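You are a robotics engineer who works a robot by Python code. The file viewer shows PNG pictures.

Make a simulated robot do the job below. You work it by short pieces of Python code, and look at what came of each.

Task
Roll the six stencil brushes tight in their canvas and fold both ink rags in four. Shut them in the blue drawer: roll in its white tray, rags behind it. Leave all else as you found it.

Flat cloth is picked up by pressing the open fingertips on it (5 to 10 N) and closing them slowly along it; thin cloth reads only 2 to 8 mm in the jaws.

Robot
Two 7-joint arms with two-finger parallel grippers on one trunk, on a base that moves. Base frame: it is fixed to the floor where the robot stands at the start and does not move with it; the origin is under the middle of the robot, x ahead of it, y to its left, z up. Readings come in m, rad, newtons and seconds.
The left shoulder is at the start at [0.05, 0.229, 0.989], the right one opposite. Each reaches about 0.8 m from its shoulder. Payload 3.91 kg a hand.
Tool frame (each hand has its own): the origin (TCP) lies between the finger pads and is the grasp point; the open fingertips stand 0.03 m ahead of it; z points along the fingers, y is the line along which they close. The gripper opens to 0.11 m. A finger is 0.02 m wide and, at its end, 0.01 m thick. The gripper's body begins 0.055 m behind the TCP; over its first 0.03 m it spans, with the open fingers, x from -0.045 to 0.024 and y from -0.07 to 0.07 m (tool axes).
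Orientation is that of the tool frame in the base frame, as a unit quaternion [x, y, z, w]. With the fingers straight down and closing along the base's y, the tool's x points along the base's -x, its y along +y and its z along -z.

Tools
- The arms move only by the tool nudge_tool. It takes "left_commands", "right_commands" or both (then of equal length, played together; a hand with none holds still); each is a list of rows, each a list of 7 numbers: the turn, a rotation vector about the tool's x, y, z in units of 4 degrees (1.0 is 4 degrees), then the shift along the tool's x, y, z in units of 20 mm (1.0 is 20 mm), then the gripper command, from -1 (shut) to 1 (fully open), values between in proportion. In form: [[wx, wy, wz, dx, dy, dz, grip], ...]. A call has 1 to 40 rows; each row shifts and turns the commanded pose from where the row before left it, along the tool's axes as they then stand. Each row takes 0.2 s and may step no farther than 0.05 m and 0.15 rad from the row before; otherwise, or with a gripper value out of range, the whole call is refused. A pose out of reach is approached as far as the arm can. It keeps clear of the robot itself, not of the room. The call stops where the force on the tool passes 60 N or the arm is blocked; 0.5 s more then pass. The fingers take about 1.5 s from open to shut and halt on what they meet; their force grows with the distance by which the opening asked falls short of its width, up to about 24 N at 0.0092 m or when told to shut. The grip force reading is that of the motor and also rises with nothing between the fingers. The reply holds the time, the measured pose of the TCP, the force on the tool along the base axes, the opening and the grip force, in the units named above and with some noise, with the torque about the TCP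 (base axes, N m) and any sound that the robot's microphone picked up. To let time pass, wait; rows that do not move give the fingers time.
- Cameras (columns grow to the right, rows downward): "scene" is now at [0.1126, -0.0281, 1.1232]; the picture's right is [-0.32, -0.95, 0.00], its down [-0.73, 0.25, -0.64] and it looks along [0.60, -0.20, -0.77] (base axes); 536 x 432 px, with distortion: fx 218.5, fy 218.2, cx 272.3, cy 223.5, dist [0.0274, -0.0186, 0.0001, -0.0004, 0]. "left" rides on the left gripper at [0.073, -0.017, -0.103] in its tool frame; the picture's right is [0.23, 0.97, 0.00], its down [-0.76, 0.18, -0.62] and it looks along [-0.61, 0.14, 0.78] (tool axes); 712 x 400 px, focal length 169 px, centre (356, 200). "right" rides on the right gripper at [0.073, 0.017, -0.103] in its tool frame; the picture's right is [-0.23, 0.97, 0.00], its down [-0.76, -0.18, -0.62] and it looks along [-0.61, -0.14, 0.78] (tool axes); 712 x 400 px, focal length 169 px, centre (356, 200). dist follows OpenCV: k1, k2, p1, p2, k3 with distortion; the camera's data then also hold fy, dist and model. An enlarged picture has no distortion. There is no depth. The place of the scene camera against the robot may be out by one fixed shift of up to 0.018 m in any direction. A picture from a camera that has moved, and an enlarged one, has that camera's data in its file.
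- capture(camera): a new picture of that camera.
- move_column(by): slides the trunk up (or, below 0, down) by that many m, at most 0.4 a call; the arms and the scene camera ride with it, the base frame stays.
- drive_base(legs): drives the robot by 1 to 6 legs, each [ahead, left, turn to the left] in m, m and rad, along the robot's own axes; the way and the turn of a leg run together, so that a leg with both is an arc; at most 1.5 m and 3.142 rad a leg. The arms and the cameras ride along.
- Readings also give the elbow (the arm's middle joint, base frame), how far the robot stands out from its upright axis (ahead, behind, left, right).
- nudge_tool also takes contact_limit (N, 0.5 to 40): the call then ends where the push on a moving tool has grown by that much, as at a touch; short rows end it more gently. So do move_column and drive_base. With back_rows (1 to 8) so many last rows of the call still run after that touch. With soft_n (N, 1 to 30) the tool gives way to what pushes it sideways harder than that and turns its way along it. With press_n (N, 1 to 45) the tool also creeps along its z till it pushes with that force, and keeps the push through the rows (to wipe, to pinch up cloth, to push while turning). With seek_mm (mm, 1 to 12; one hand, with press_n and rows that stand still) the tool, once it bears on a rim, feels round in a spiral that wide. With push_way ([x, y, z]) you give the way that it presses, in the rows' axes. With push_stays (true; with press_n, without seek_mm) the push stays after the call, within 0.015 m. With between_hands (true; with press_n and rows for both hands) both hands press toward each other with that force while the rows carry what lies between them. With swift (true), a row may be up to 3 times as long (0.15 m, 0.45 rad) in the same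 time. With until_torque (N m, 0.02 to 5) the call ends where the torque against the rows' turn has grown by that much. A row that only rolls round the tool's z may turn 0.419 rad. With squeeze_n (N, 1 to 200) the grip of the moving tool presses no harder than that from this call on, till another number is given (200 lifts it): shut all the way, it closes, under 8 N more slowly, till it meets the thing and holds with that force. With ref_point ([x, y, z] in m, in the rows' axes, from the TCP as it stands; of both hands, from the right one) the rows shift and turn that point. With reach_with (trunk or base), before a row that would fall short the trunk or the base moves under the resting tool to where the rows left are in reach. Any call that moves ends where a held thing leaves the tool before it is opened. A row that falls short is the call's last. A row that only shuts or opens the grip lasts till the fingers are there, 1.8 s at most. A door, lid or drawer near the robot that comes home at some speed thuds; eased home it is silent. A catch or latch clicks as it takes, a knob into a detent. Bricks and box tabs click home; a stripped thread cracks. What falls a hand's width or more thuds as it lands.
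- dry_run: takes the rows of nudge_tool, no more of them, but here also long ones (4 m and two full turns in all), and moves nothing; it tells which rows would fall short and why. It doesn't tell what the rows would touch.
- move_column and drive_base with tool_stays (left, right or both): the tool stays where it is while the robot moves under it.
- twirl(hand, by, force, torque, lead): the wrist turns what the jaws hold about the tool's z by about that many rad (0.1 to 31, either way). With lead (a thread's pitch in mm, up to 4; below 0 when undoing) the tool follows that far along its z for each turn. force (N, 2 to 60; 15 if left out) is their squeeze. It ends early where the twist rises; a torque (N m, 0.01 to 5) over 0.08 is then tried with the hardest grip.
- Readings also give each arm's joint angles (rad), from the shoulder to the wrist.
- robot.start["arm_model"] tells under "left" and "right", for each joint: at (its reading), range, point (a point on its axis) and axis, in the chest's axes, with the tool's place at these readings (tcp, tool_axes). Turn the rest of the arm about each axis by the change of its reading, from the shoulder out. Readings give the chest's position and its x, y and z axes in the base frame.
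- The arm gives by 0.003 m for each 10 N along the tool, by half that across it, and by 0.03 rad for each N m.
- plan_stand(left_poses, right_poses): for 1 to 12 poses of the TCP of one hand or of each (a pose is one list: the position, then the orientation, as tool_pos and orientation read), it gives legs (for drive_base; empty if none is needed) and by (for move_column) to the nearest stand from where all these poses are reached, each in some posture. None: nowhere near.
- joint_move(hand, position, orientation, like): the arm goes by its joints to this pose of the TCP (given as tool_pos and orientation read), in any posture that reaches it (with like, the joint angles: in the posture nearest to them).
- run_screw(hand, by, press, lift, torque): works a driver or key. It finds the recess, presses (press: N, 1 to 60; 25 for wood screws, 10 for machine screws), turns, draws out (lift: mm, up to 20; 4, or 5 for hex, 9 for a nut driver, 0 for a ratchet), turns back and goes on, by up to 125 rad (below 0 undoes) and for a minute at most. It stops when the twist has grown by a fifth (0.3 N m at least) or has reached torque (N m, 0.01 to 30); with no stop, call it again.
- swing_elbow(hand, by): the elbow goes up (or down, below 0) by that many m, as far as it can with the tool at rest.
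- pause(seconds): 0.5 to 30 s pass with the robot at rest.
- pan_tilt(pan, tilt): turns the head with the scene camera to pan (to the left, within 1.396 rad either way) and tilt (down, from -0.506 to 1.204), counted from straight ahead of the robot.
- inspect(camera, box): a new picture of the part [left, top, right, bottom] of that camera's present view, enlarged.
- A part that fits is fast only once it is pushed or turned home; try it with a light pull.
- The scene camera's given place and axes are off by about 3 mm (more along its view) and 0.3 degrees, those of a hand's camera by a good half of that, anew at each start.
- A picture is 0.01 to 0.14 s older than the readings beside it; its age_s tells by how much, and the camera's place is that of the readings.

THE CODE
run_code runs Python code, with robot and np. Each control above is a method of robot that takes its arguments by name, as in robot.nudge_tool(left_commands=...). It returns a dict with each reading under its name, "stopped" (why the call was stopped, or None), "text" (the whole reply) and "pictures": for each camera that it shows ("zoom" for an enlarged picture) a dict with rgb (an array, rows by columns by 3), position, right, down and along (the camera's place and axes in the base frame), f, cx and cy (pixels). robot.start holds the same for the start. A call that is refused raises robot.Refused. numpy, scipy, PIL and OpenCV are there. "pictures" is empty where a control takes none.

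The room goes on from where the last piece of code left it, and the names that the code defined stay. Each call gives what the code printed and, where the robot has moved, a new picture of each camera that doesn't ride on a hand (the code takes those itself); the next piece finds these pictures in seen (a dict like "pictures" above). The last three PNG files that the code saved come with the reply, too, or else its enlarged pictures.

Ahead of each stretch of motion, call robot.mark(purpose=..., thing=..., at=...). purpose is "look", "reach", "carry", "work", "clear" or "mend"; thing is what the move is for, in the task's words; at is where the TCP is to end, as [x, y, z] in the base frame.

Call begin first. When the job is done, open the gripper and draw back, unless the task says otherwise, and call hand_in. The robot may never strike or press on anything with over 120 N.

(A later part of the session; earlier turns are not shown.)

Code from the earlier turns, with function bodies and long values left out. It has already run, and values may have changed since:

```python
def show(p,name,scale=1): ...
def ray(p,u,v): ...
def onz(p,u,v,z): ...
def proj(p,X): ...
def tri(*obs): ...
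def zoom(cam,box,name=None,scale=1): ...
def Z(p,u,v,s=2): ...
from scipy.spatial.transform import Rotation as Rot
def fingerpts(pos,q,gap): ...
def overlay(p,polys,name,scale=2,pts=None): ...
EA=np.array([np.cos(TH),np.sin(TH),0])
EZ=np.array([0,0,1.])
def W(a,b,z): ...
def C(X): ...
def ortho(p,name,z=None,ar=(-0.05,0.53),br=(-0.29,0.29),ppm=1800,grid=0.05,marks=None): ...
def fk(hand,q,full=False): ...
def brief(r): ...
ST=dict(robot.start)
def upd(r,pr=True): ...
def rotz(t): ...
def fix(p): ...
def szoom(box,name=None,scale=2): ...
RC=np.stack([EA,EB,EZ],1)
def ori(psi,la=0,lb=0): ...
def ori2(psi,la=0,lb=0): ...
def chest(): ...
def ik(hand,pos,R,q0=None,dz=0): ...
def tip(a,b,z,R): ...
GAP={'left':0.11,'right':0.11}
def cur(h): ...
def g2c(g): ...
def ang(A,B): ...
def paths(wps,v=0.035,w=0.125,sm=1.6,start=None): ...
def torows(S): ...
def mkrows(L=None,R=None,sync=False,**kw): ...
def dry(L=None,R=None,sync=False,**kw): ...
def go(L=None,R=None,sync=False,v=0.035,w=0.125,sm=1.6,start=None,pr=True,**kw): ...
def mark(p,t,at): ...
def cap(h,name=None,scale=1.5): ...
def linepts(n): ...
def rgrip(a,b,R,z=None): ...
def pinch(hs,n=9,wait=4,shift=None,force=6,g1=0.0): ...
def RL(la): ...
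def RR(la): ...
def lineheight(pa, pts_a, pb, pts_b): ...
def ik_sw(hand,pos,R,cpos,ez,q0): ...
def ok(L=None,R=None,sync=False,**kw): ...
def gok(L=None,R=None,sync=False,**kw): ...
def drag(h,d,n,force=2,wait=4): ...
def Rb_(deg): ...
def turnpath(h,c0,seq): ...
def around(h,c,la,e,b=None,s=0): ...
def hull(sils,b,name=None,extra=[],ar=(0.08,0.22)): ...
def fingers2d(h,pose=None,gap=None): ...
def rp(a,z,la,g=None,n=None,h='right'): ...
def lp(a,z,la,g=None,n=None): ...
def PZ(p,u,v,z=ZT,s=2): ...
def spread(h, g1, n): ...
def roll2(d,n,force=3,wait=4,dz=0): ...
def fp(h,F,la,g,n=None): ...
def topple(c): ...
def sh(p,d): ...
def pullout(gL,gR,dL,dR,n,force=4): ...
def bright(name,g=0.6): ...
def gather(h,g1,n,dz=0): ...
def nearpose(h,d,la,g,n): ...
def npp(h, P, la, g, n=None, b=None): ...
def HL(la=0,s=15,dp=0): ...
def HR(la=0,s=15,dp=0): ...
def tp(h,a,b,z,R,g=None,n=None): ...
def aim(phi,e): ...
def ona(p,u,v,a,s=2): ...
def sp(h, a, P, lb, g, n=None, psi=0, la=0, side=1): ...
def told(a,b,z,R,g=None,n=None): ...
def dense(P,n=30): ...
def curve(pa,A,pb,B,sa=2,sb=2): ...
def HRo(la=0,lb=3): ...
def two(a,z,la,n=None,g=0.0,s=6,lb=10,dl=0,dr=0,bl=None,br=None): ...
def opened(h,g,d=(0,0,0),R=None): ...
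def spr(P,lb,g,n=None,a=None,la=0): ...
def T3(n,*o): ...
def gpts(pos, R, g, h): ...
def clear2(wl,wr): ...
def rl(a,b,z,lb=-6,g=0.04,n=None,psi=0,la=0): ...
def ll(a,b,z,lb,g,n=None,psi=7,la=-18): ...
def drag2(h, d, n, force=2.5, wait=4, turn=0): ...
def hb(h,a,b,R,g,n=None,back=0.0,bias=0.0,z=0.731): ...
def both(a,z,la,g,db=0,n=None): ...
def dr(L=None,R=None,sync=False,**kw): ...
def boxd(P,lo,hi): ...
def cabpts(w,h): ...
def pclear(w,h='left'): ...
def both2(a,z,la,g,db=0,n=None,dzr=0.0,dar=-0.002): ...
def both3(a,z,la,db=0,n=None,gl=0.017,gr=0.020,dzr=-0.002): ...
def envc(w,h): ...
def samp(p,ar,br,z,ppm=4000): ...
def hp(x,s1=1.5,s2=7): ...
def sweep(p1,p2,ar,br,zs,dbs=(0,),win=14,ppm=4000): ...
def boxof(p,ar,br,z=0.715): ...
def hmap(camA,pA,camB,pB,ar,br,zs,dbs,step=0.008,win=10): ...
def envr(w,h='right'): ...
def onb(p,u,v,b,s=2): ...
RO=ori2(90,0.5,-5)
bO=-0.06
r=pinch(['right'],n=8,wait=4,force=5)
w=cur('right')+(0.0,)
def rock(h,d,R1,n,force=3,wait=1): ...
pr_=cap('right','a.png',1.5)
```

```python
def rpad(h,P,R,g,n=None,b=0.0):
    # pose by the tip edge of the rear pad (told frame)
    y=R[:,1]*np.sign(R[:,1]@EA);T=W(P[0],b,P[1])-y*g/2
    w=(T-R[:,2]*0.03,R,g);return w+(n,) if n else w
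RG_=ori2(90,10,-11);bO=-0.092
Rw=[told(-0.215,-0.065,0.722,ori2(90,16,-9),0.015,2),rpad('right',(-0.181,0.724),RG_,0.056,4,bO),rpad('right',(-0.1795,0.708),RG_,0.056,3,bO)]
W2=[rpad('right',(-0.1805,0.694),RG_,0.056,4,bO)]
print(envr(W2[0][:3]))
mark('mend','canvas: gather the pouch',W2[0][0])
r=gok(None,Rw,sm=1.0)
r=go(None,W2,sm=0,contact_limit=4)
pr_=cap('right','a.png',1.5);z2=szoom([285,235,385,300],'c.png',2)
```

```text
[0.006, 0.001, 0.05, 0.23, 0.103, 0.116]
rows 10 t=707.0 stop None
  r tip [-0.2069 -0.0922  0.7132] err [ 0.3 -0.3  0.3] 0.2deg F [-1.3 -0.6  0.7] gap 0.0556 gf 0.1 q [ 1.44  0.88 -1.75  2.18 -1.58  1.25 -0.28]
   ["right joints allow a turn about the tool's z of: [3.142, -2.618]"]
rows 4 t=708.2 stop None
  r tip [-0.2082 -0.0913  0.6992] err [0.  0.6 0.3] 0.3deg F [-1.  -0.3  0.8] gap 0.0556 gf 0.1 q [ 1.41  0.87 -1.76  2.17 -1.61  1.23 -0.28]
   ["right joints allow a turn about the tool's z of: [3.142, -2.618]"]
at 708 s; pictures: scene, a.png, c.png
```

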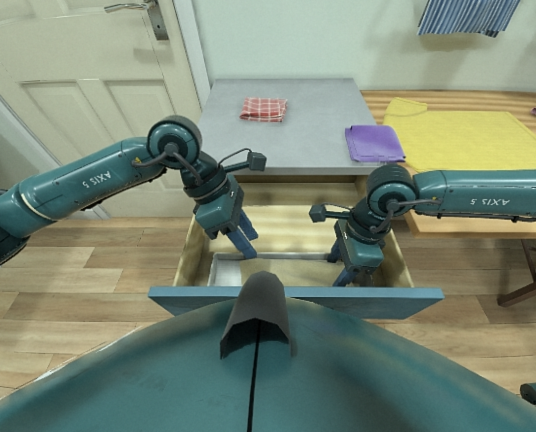

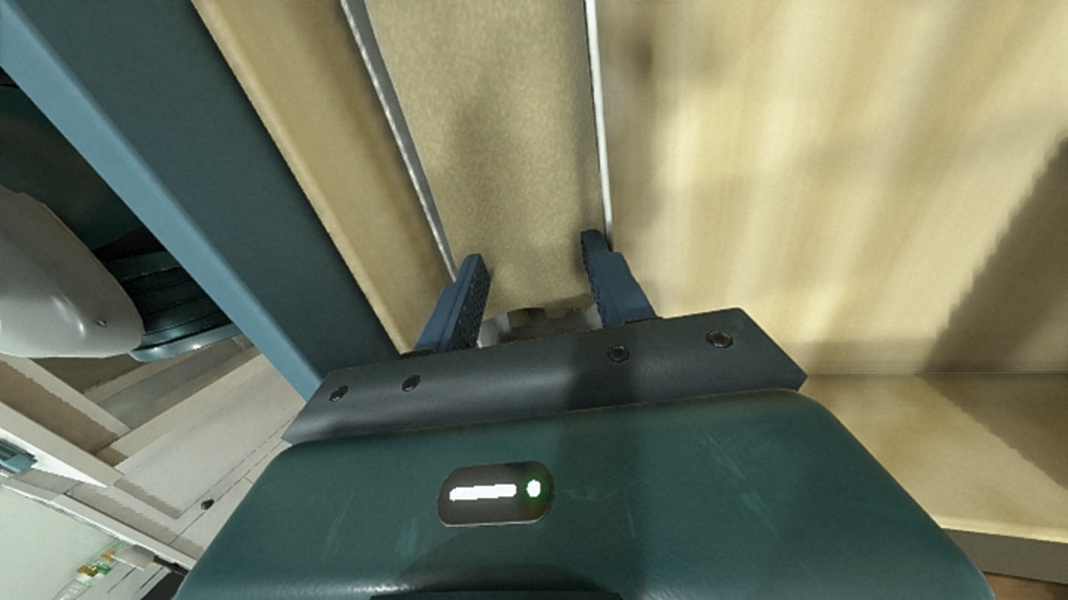

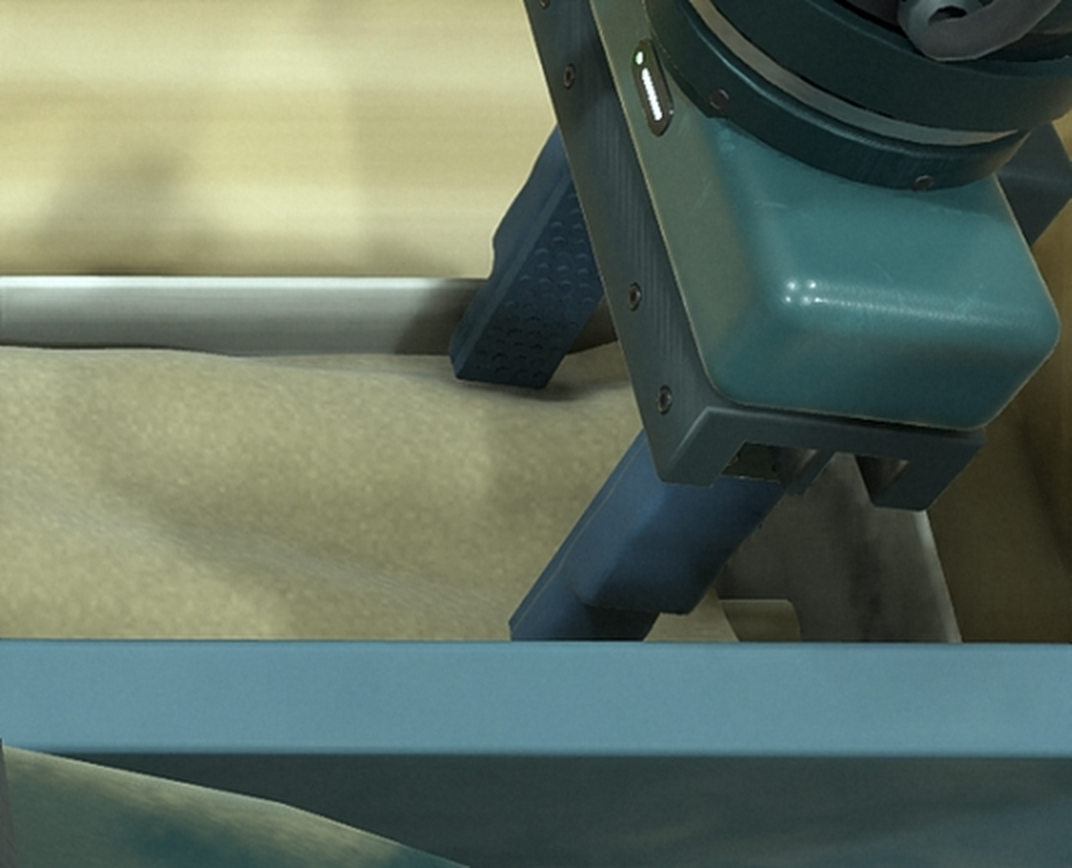

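```python
Rw=[rpad('right',(-0.186,0.691),ori2(90,11,-10),0.050,3,bO),rpad('right',(-0.197,0.695),ori2(90,12,-10),0.038,4,bO),rpad('right',(-0.203,0.699),ori2(90,13,-10),0.031,3,bO)]
print([envr(w[:3])[:2] for w in Rw])
r=go(None,Rw,sm=0.6,squeeze_n=8)
pr_=cap('right','a.png',1.5);pl2=cap('left','b.png',1.5);z2=szoom([255,235,385,300],'c.png',2)
```

```text
[[0.005, 0.002], [0.001, 0.003], [0.004, 0.004]]
rows 11 t=710.9 stop None
  r tip [-0.2176 -0.0925  0.702 ] err [ 0.3 -0.4 -0.4] 0.7deg F [-0.6 -0.7  0.6] gap 0.0290 gf 0.3 q [ 1.41  0.86 -1.76  2.17 -1.57  1.26 -0.26]
   ["right joints allow a turn about the tool's z of: [3.142, -2.618]"]
at 711 s; pictures: scene, a.png, b.png, c.png
```

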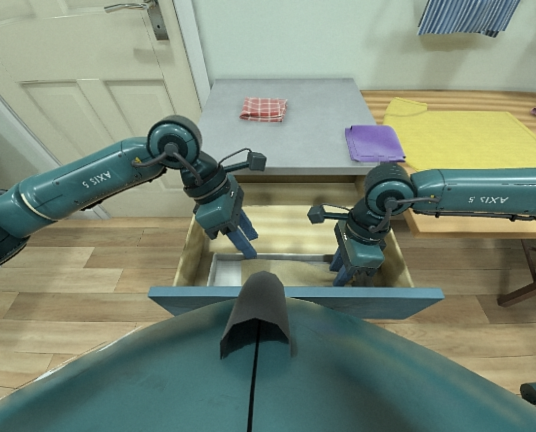

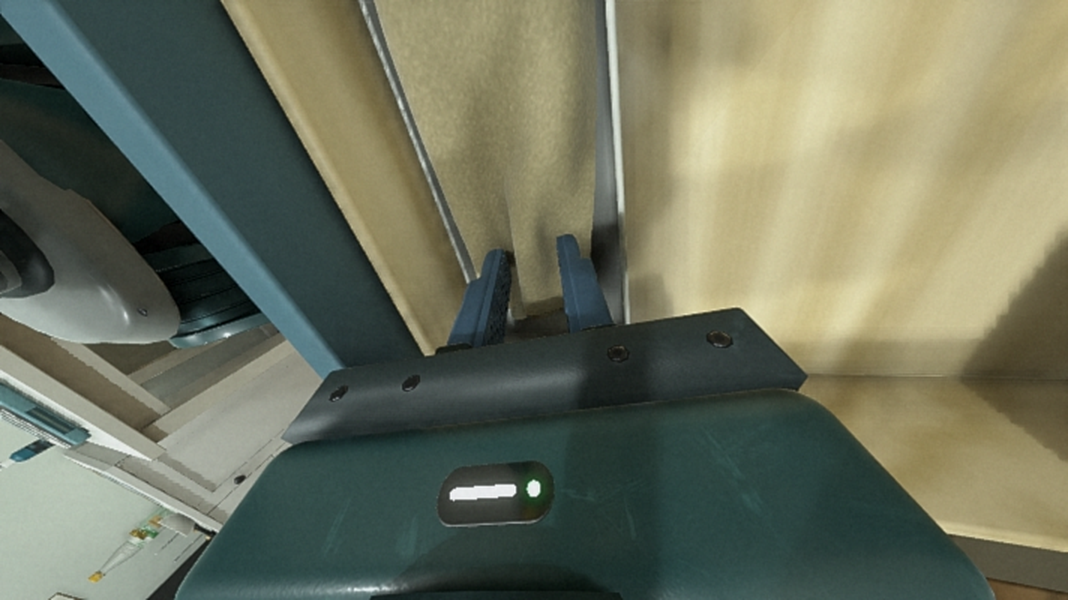

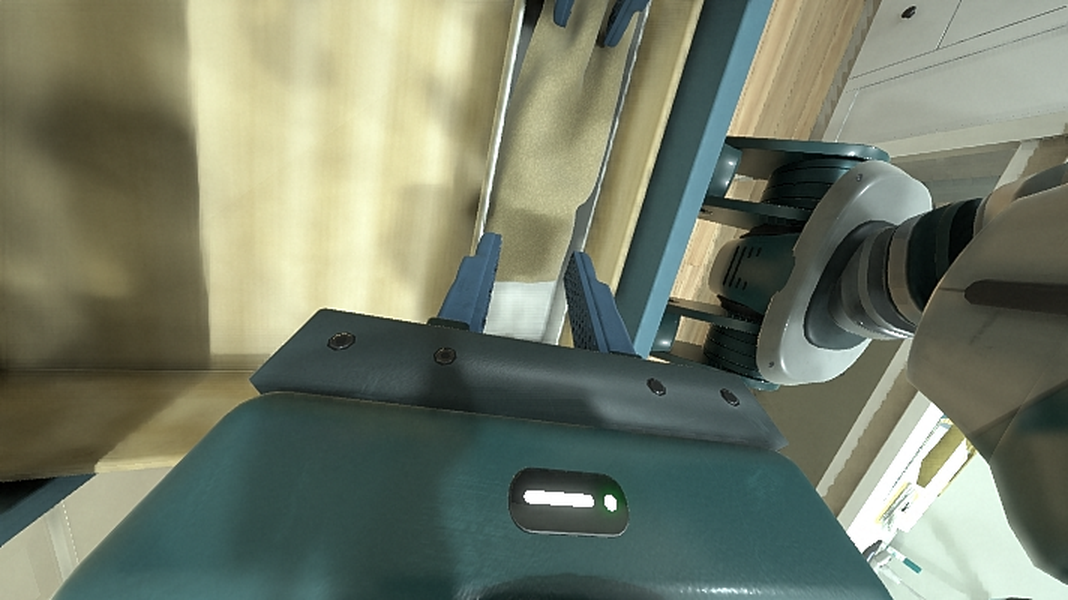

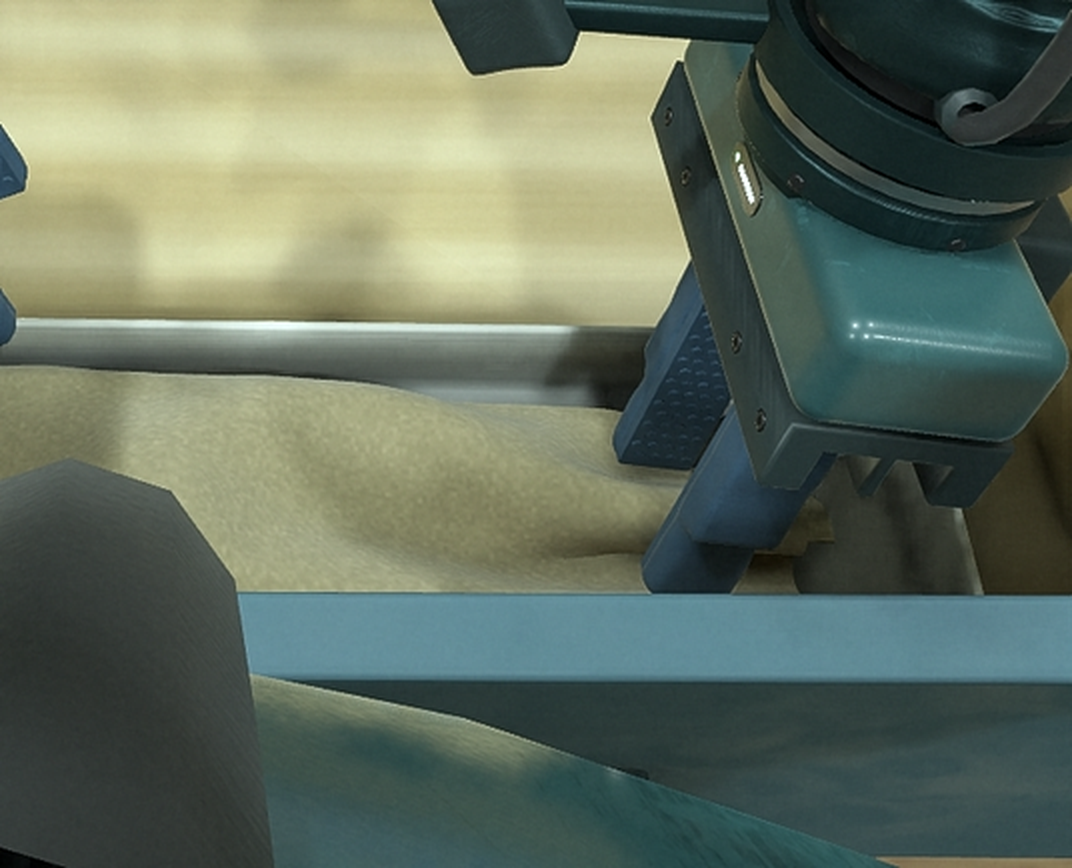

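```python
zr4=zoom('right',[300,110,440,225],'a.png',2)
zl4=zoom('left',[335,0,445,70],'b.png',2)
z2=szoom([315,255,365,292],'c.png',2)
```

```text
at 711 s; pictures: a.png, b.png, c.png
```

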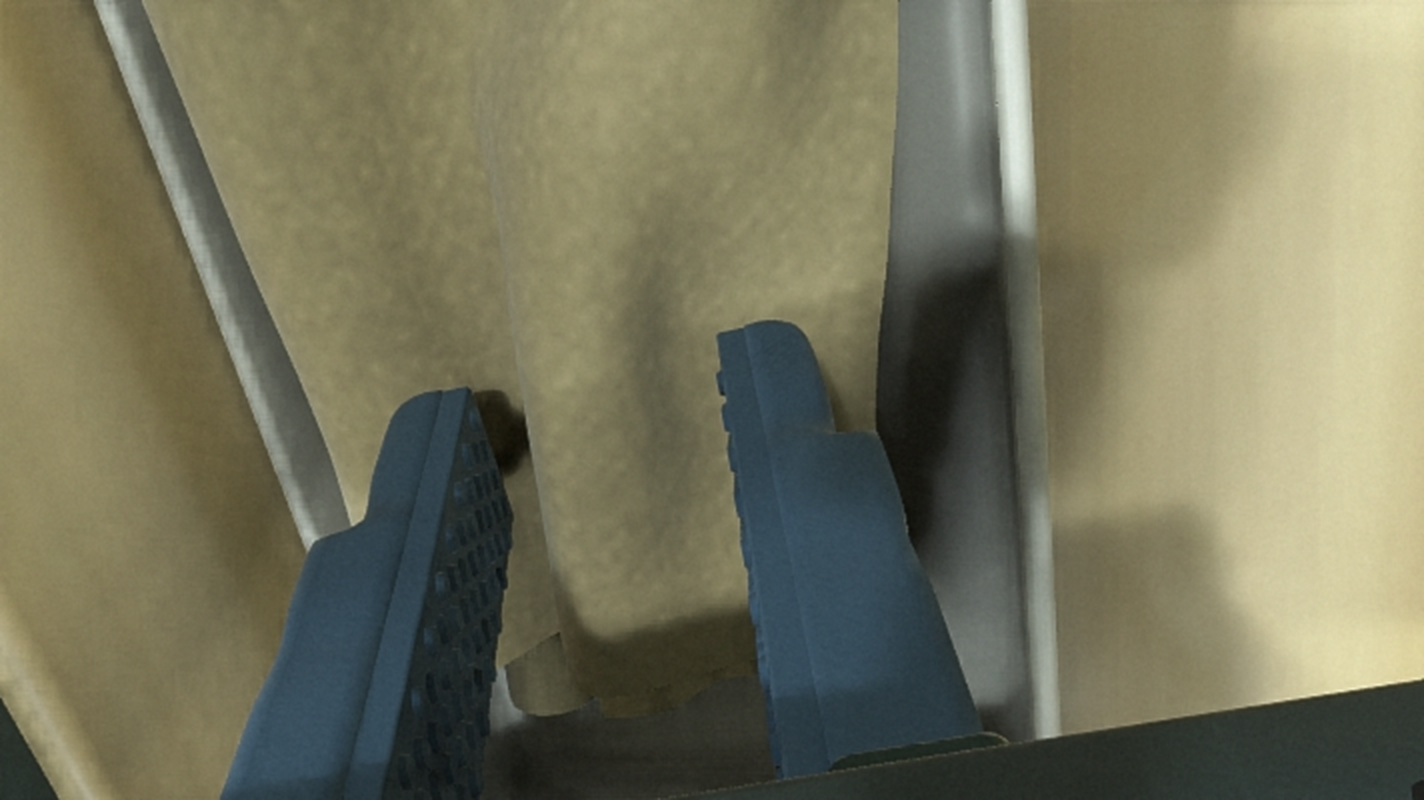

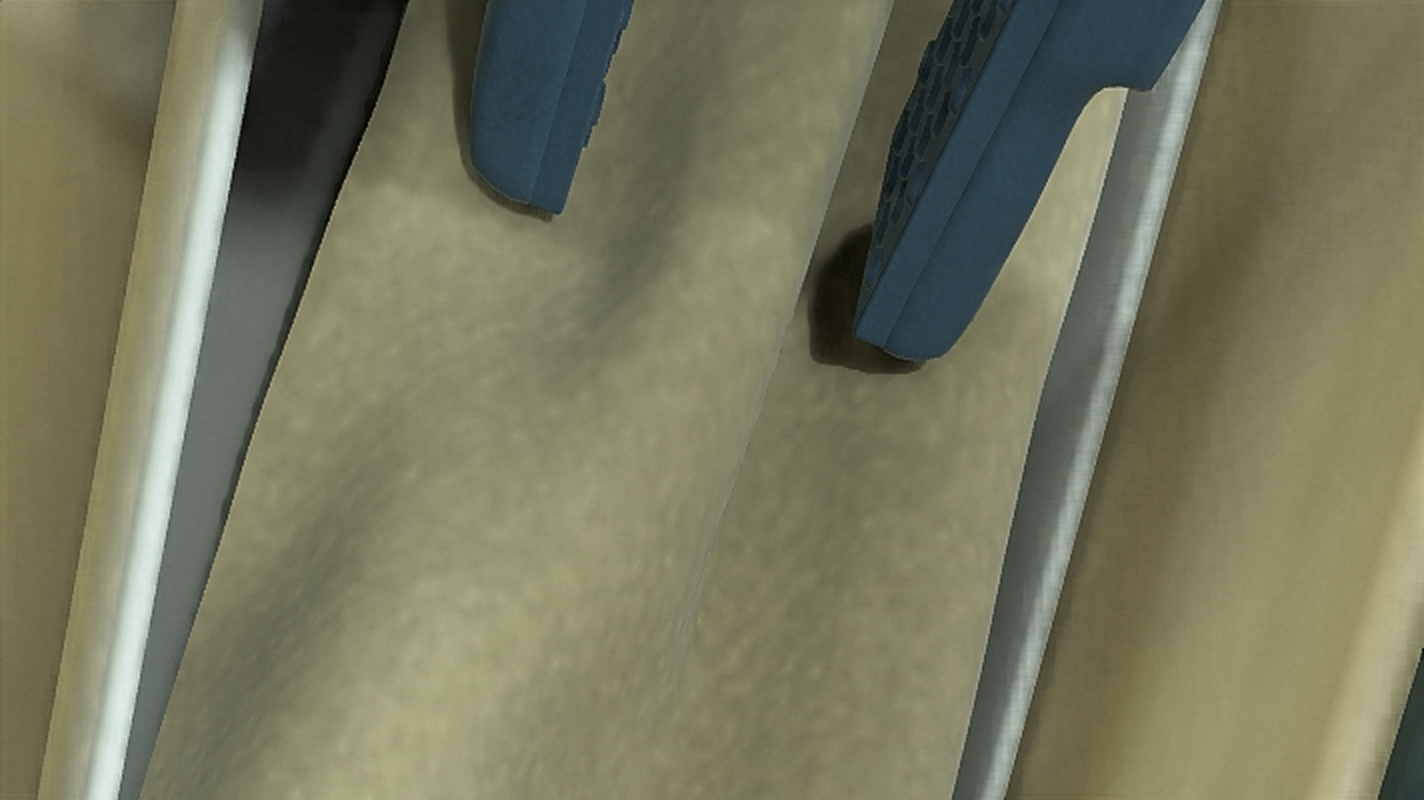

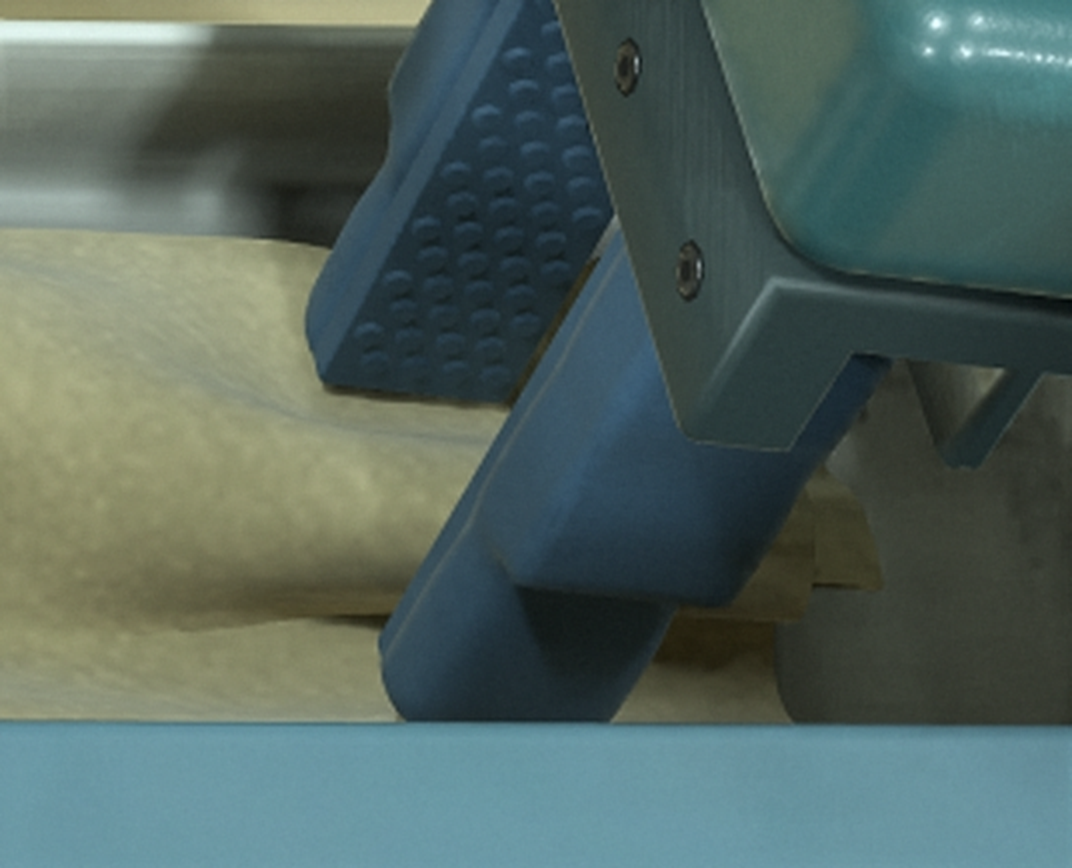

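```python
GAP['right']=0.029
r=pinch(['right'],n=7,wait=2,force=3,shift={'right':[-0.005,0,-0.001]})
print(ST['right_torque'])
zr4=zoom('right',[300,110,440,225],'a.png',2)
zl4=zoom('left',[335,0,445,70],'b.png',2)
```

```text
t=715.1 None []
  r tip [-0.2229 -0.092   0.7018] F [ 1.  -0.5  3.2] gap 0.0038 gf 8.6
[-0.05, -0.24, -0.06]
at 715 s; pictures: scene, a.png, b.png
```

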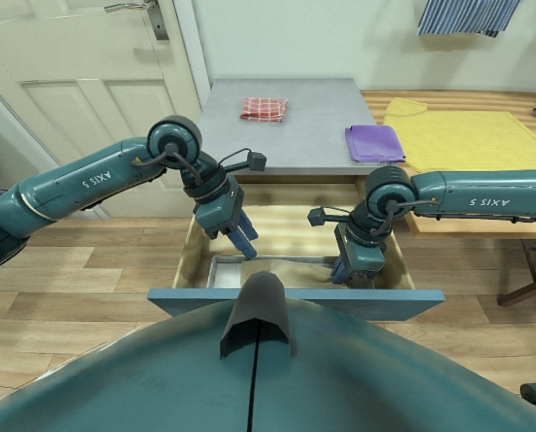

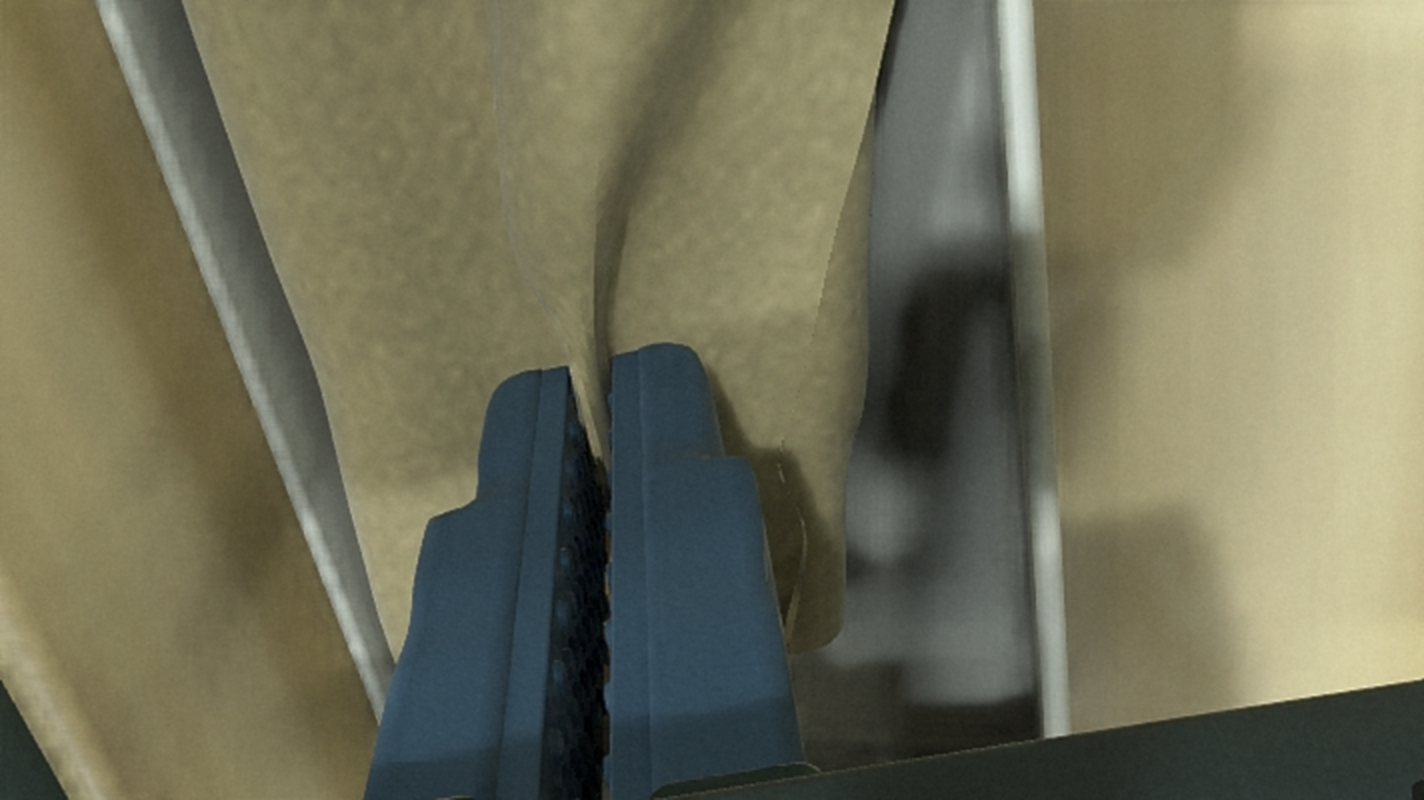

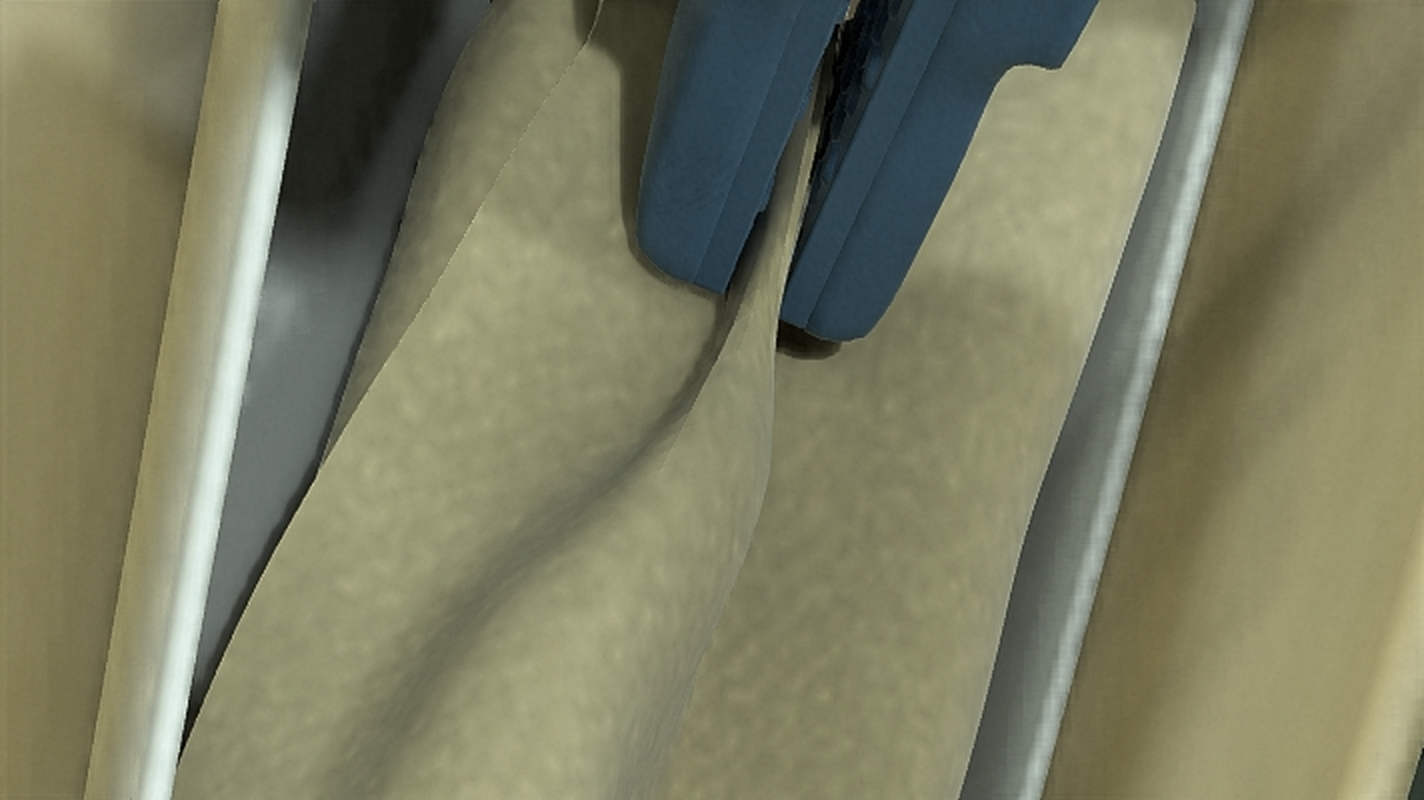

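```python
r=go(None,[told(-0.218,bO,0.712,ori2(90,13,-11),0.0,2),told(-0.211,bO,0.728,ori2(90,12,-13),0.0,3)],sm=0.8)
pr_=cap('right','a.png',1.5);pl2=cap('left','b.png',1.5);z2=szoom([225,230,385,300],'c.png',2)
```

```text
rows 6 t=716.9 stop None
  r tip [-0.2113 -0.0924  0.7275] err [-0.2 -0.3 -0.5] 0.4deg F [-1.  -0.4 -0.1] gap 0.0038 gf 7.8 q [ 1.44  0.91 -1.71  2.19 -1.5   1.27 -0.31]
   ["right joints allow a turn about the tool's z of: [3.316, -2.618]"]
at 717 s; pictures: scene, a.png, b.png, c.png
```

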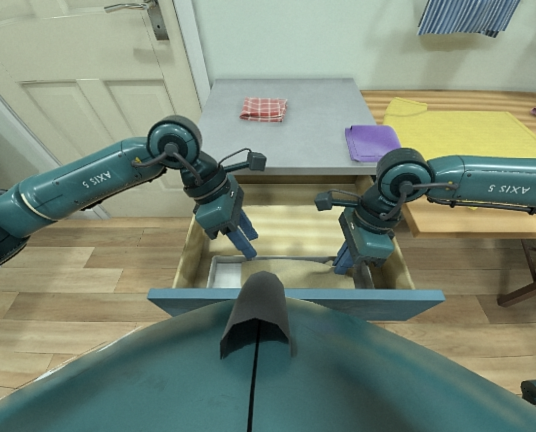

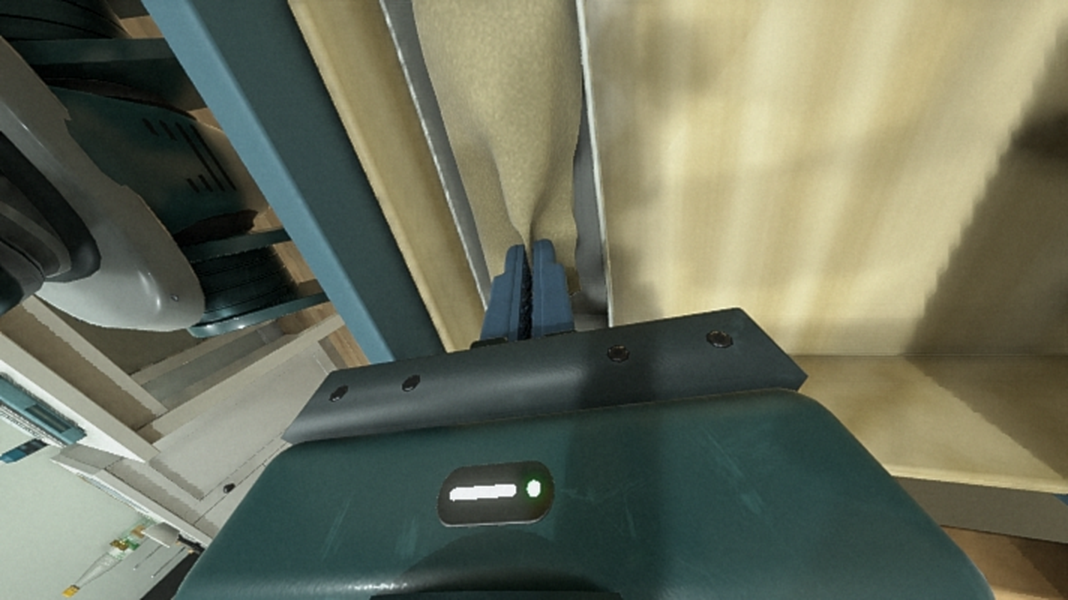

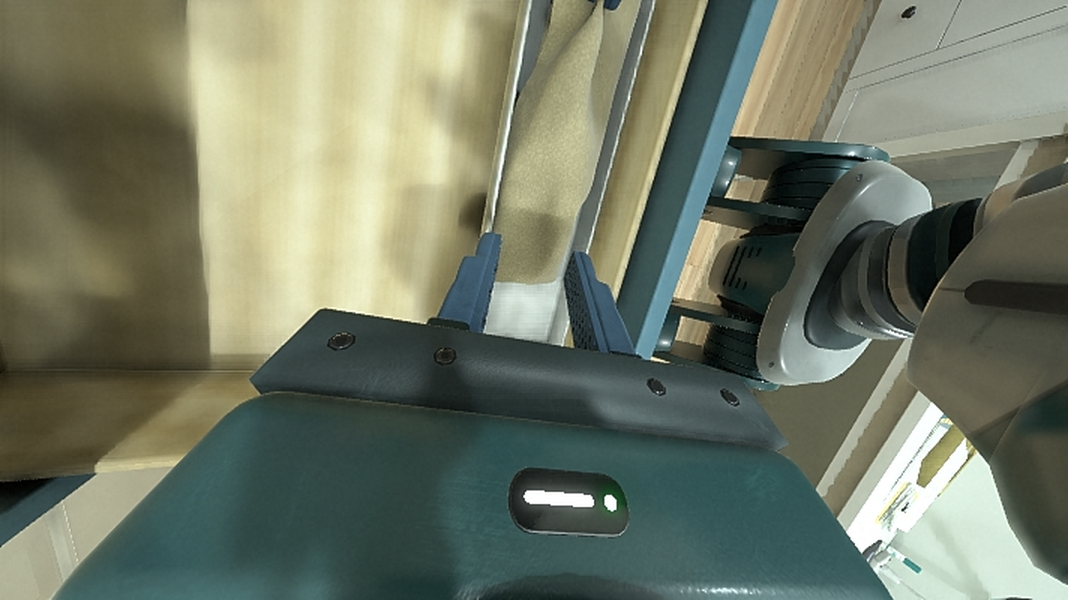

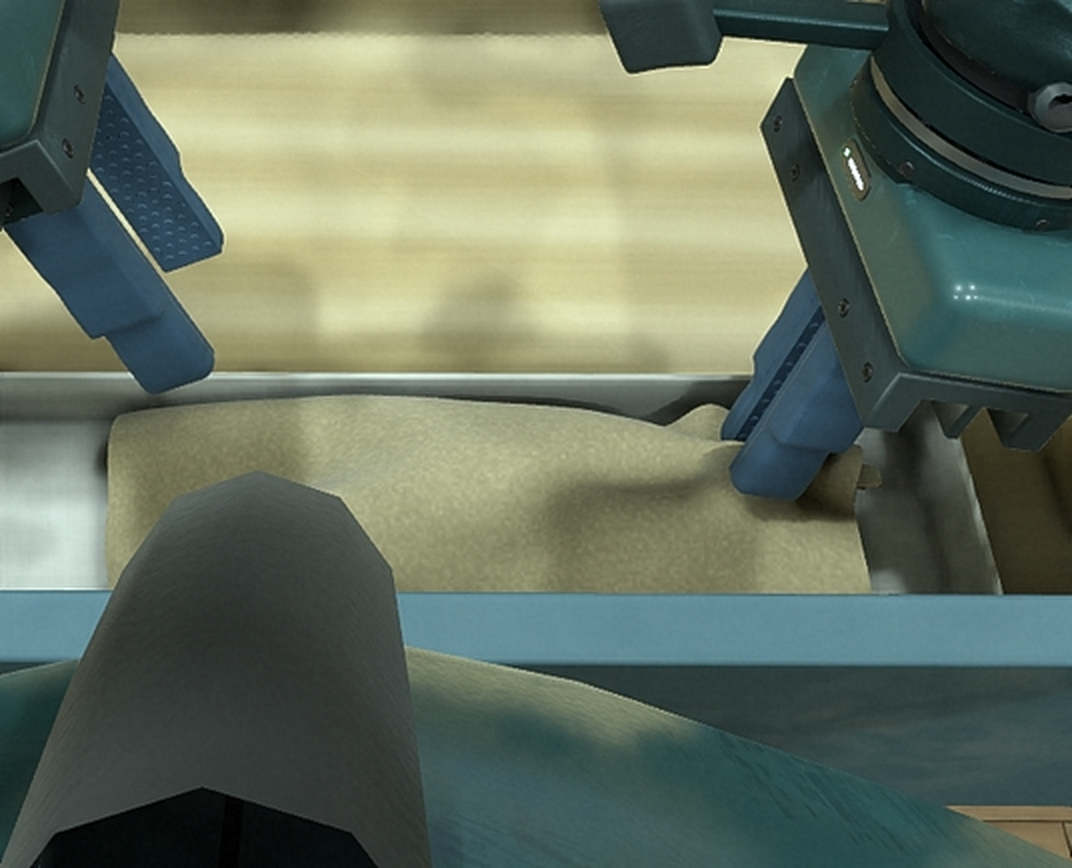

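```python
z2=szoom([320,250,375,292],'a.png',2)
zr4=zoom('right',[310,110,440,225],'b.png',2)
zl4=zoom('left',[320,0,440,110],'c.png',2)
```

```text
at 717 s; pictures: a.png, b.png, c.png
```

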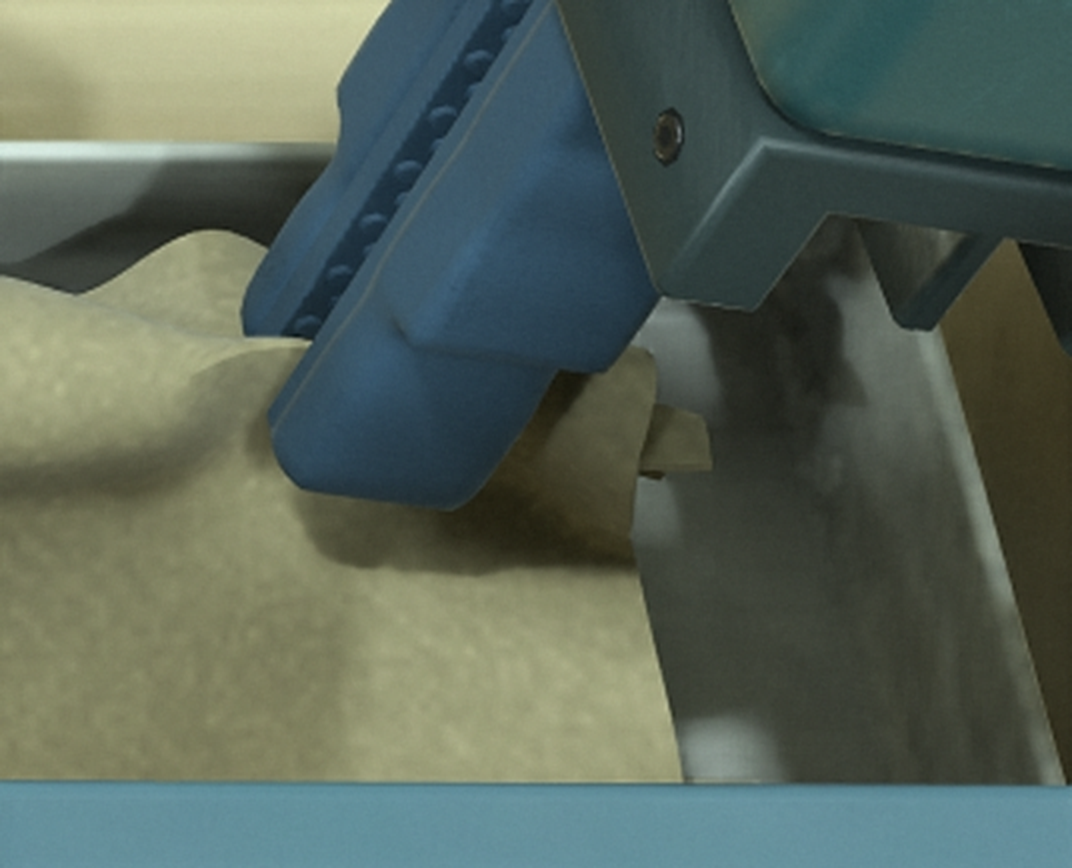

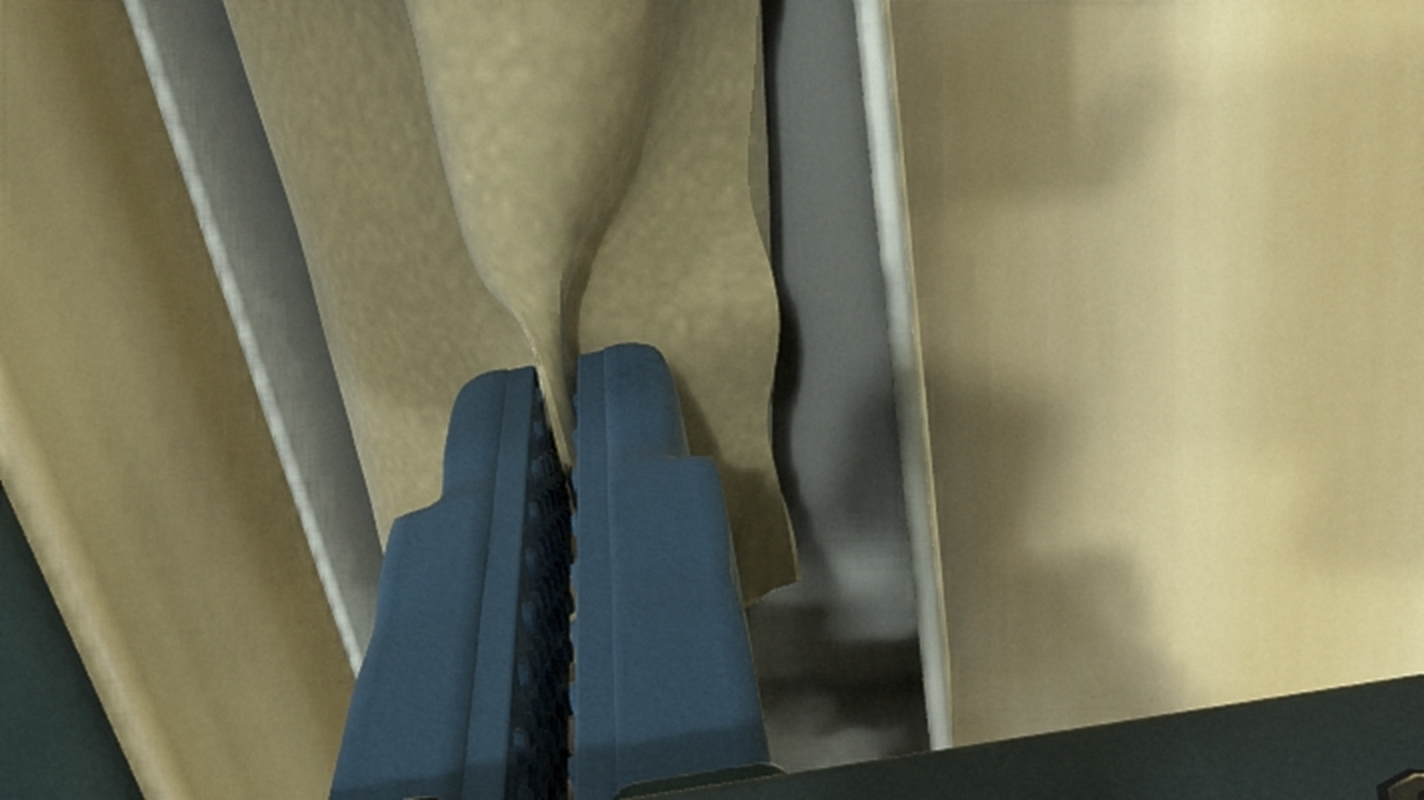

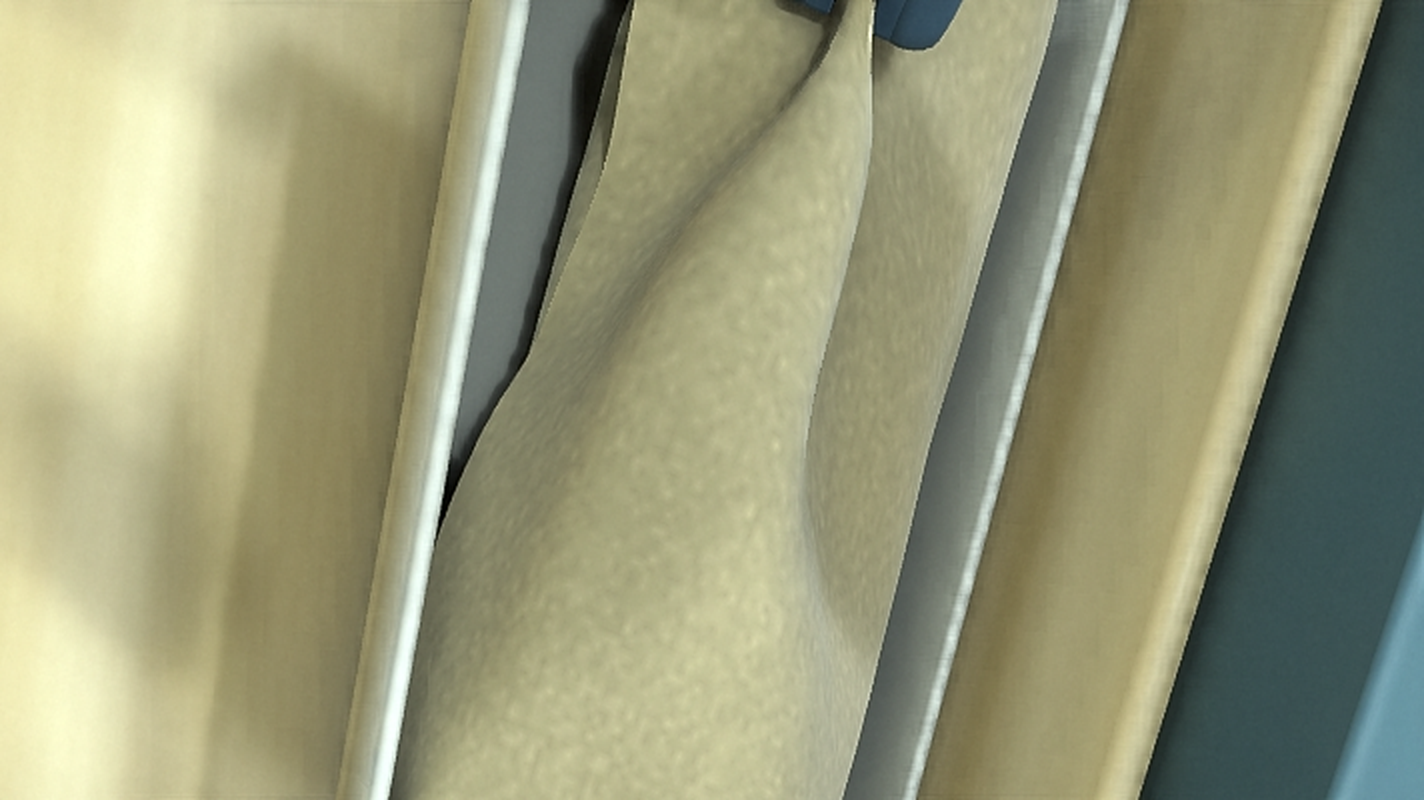

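```python
r=go(None,[told(-0.220,bO,0.753,ori2(90,6,-15),0.0,4)],sm=0.8)
pr_=cap('right','a.png',1.5);pl2=cap('left','b.png',1.5);z2=szoom([225,230,385,300],'c.png',2)
```

```text
rows 5 t=718.2 stop None
  r tip [-0.2196 -0.0922  0.7528] err [ 0.4 -0.5 -0.2] 0.5deg F [-0.9 -0.4 -0.2] gap 0.0038 gf 8.2 q [ 1.48  0.99 -1.67  2.33 -1.56  1.24 -0.24]
   ["right joints allow a turn about the tool's z of: [3.142, -2.618]"]
at 718 s; pictures: scene, a.png, b.png, c.png
```

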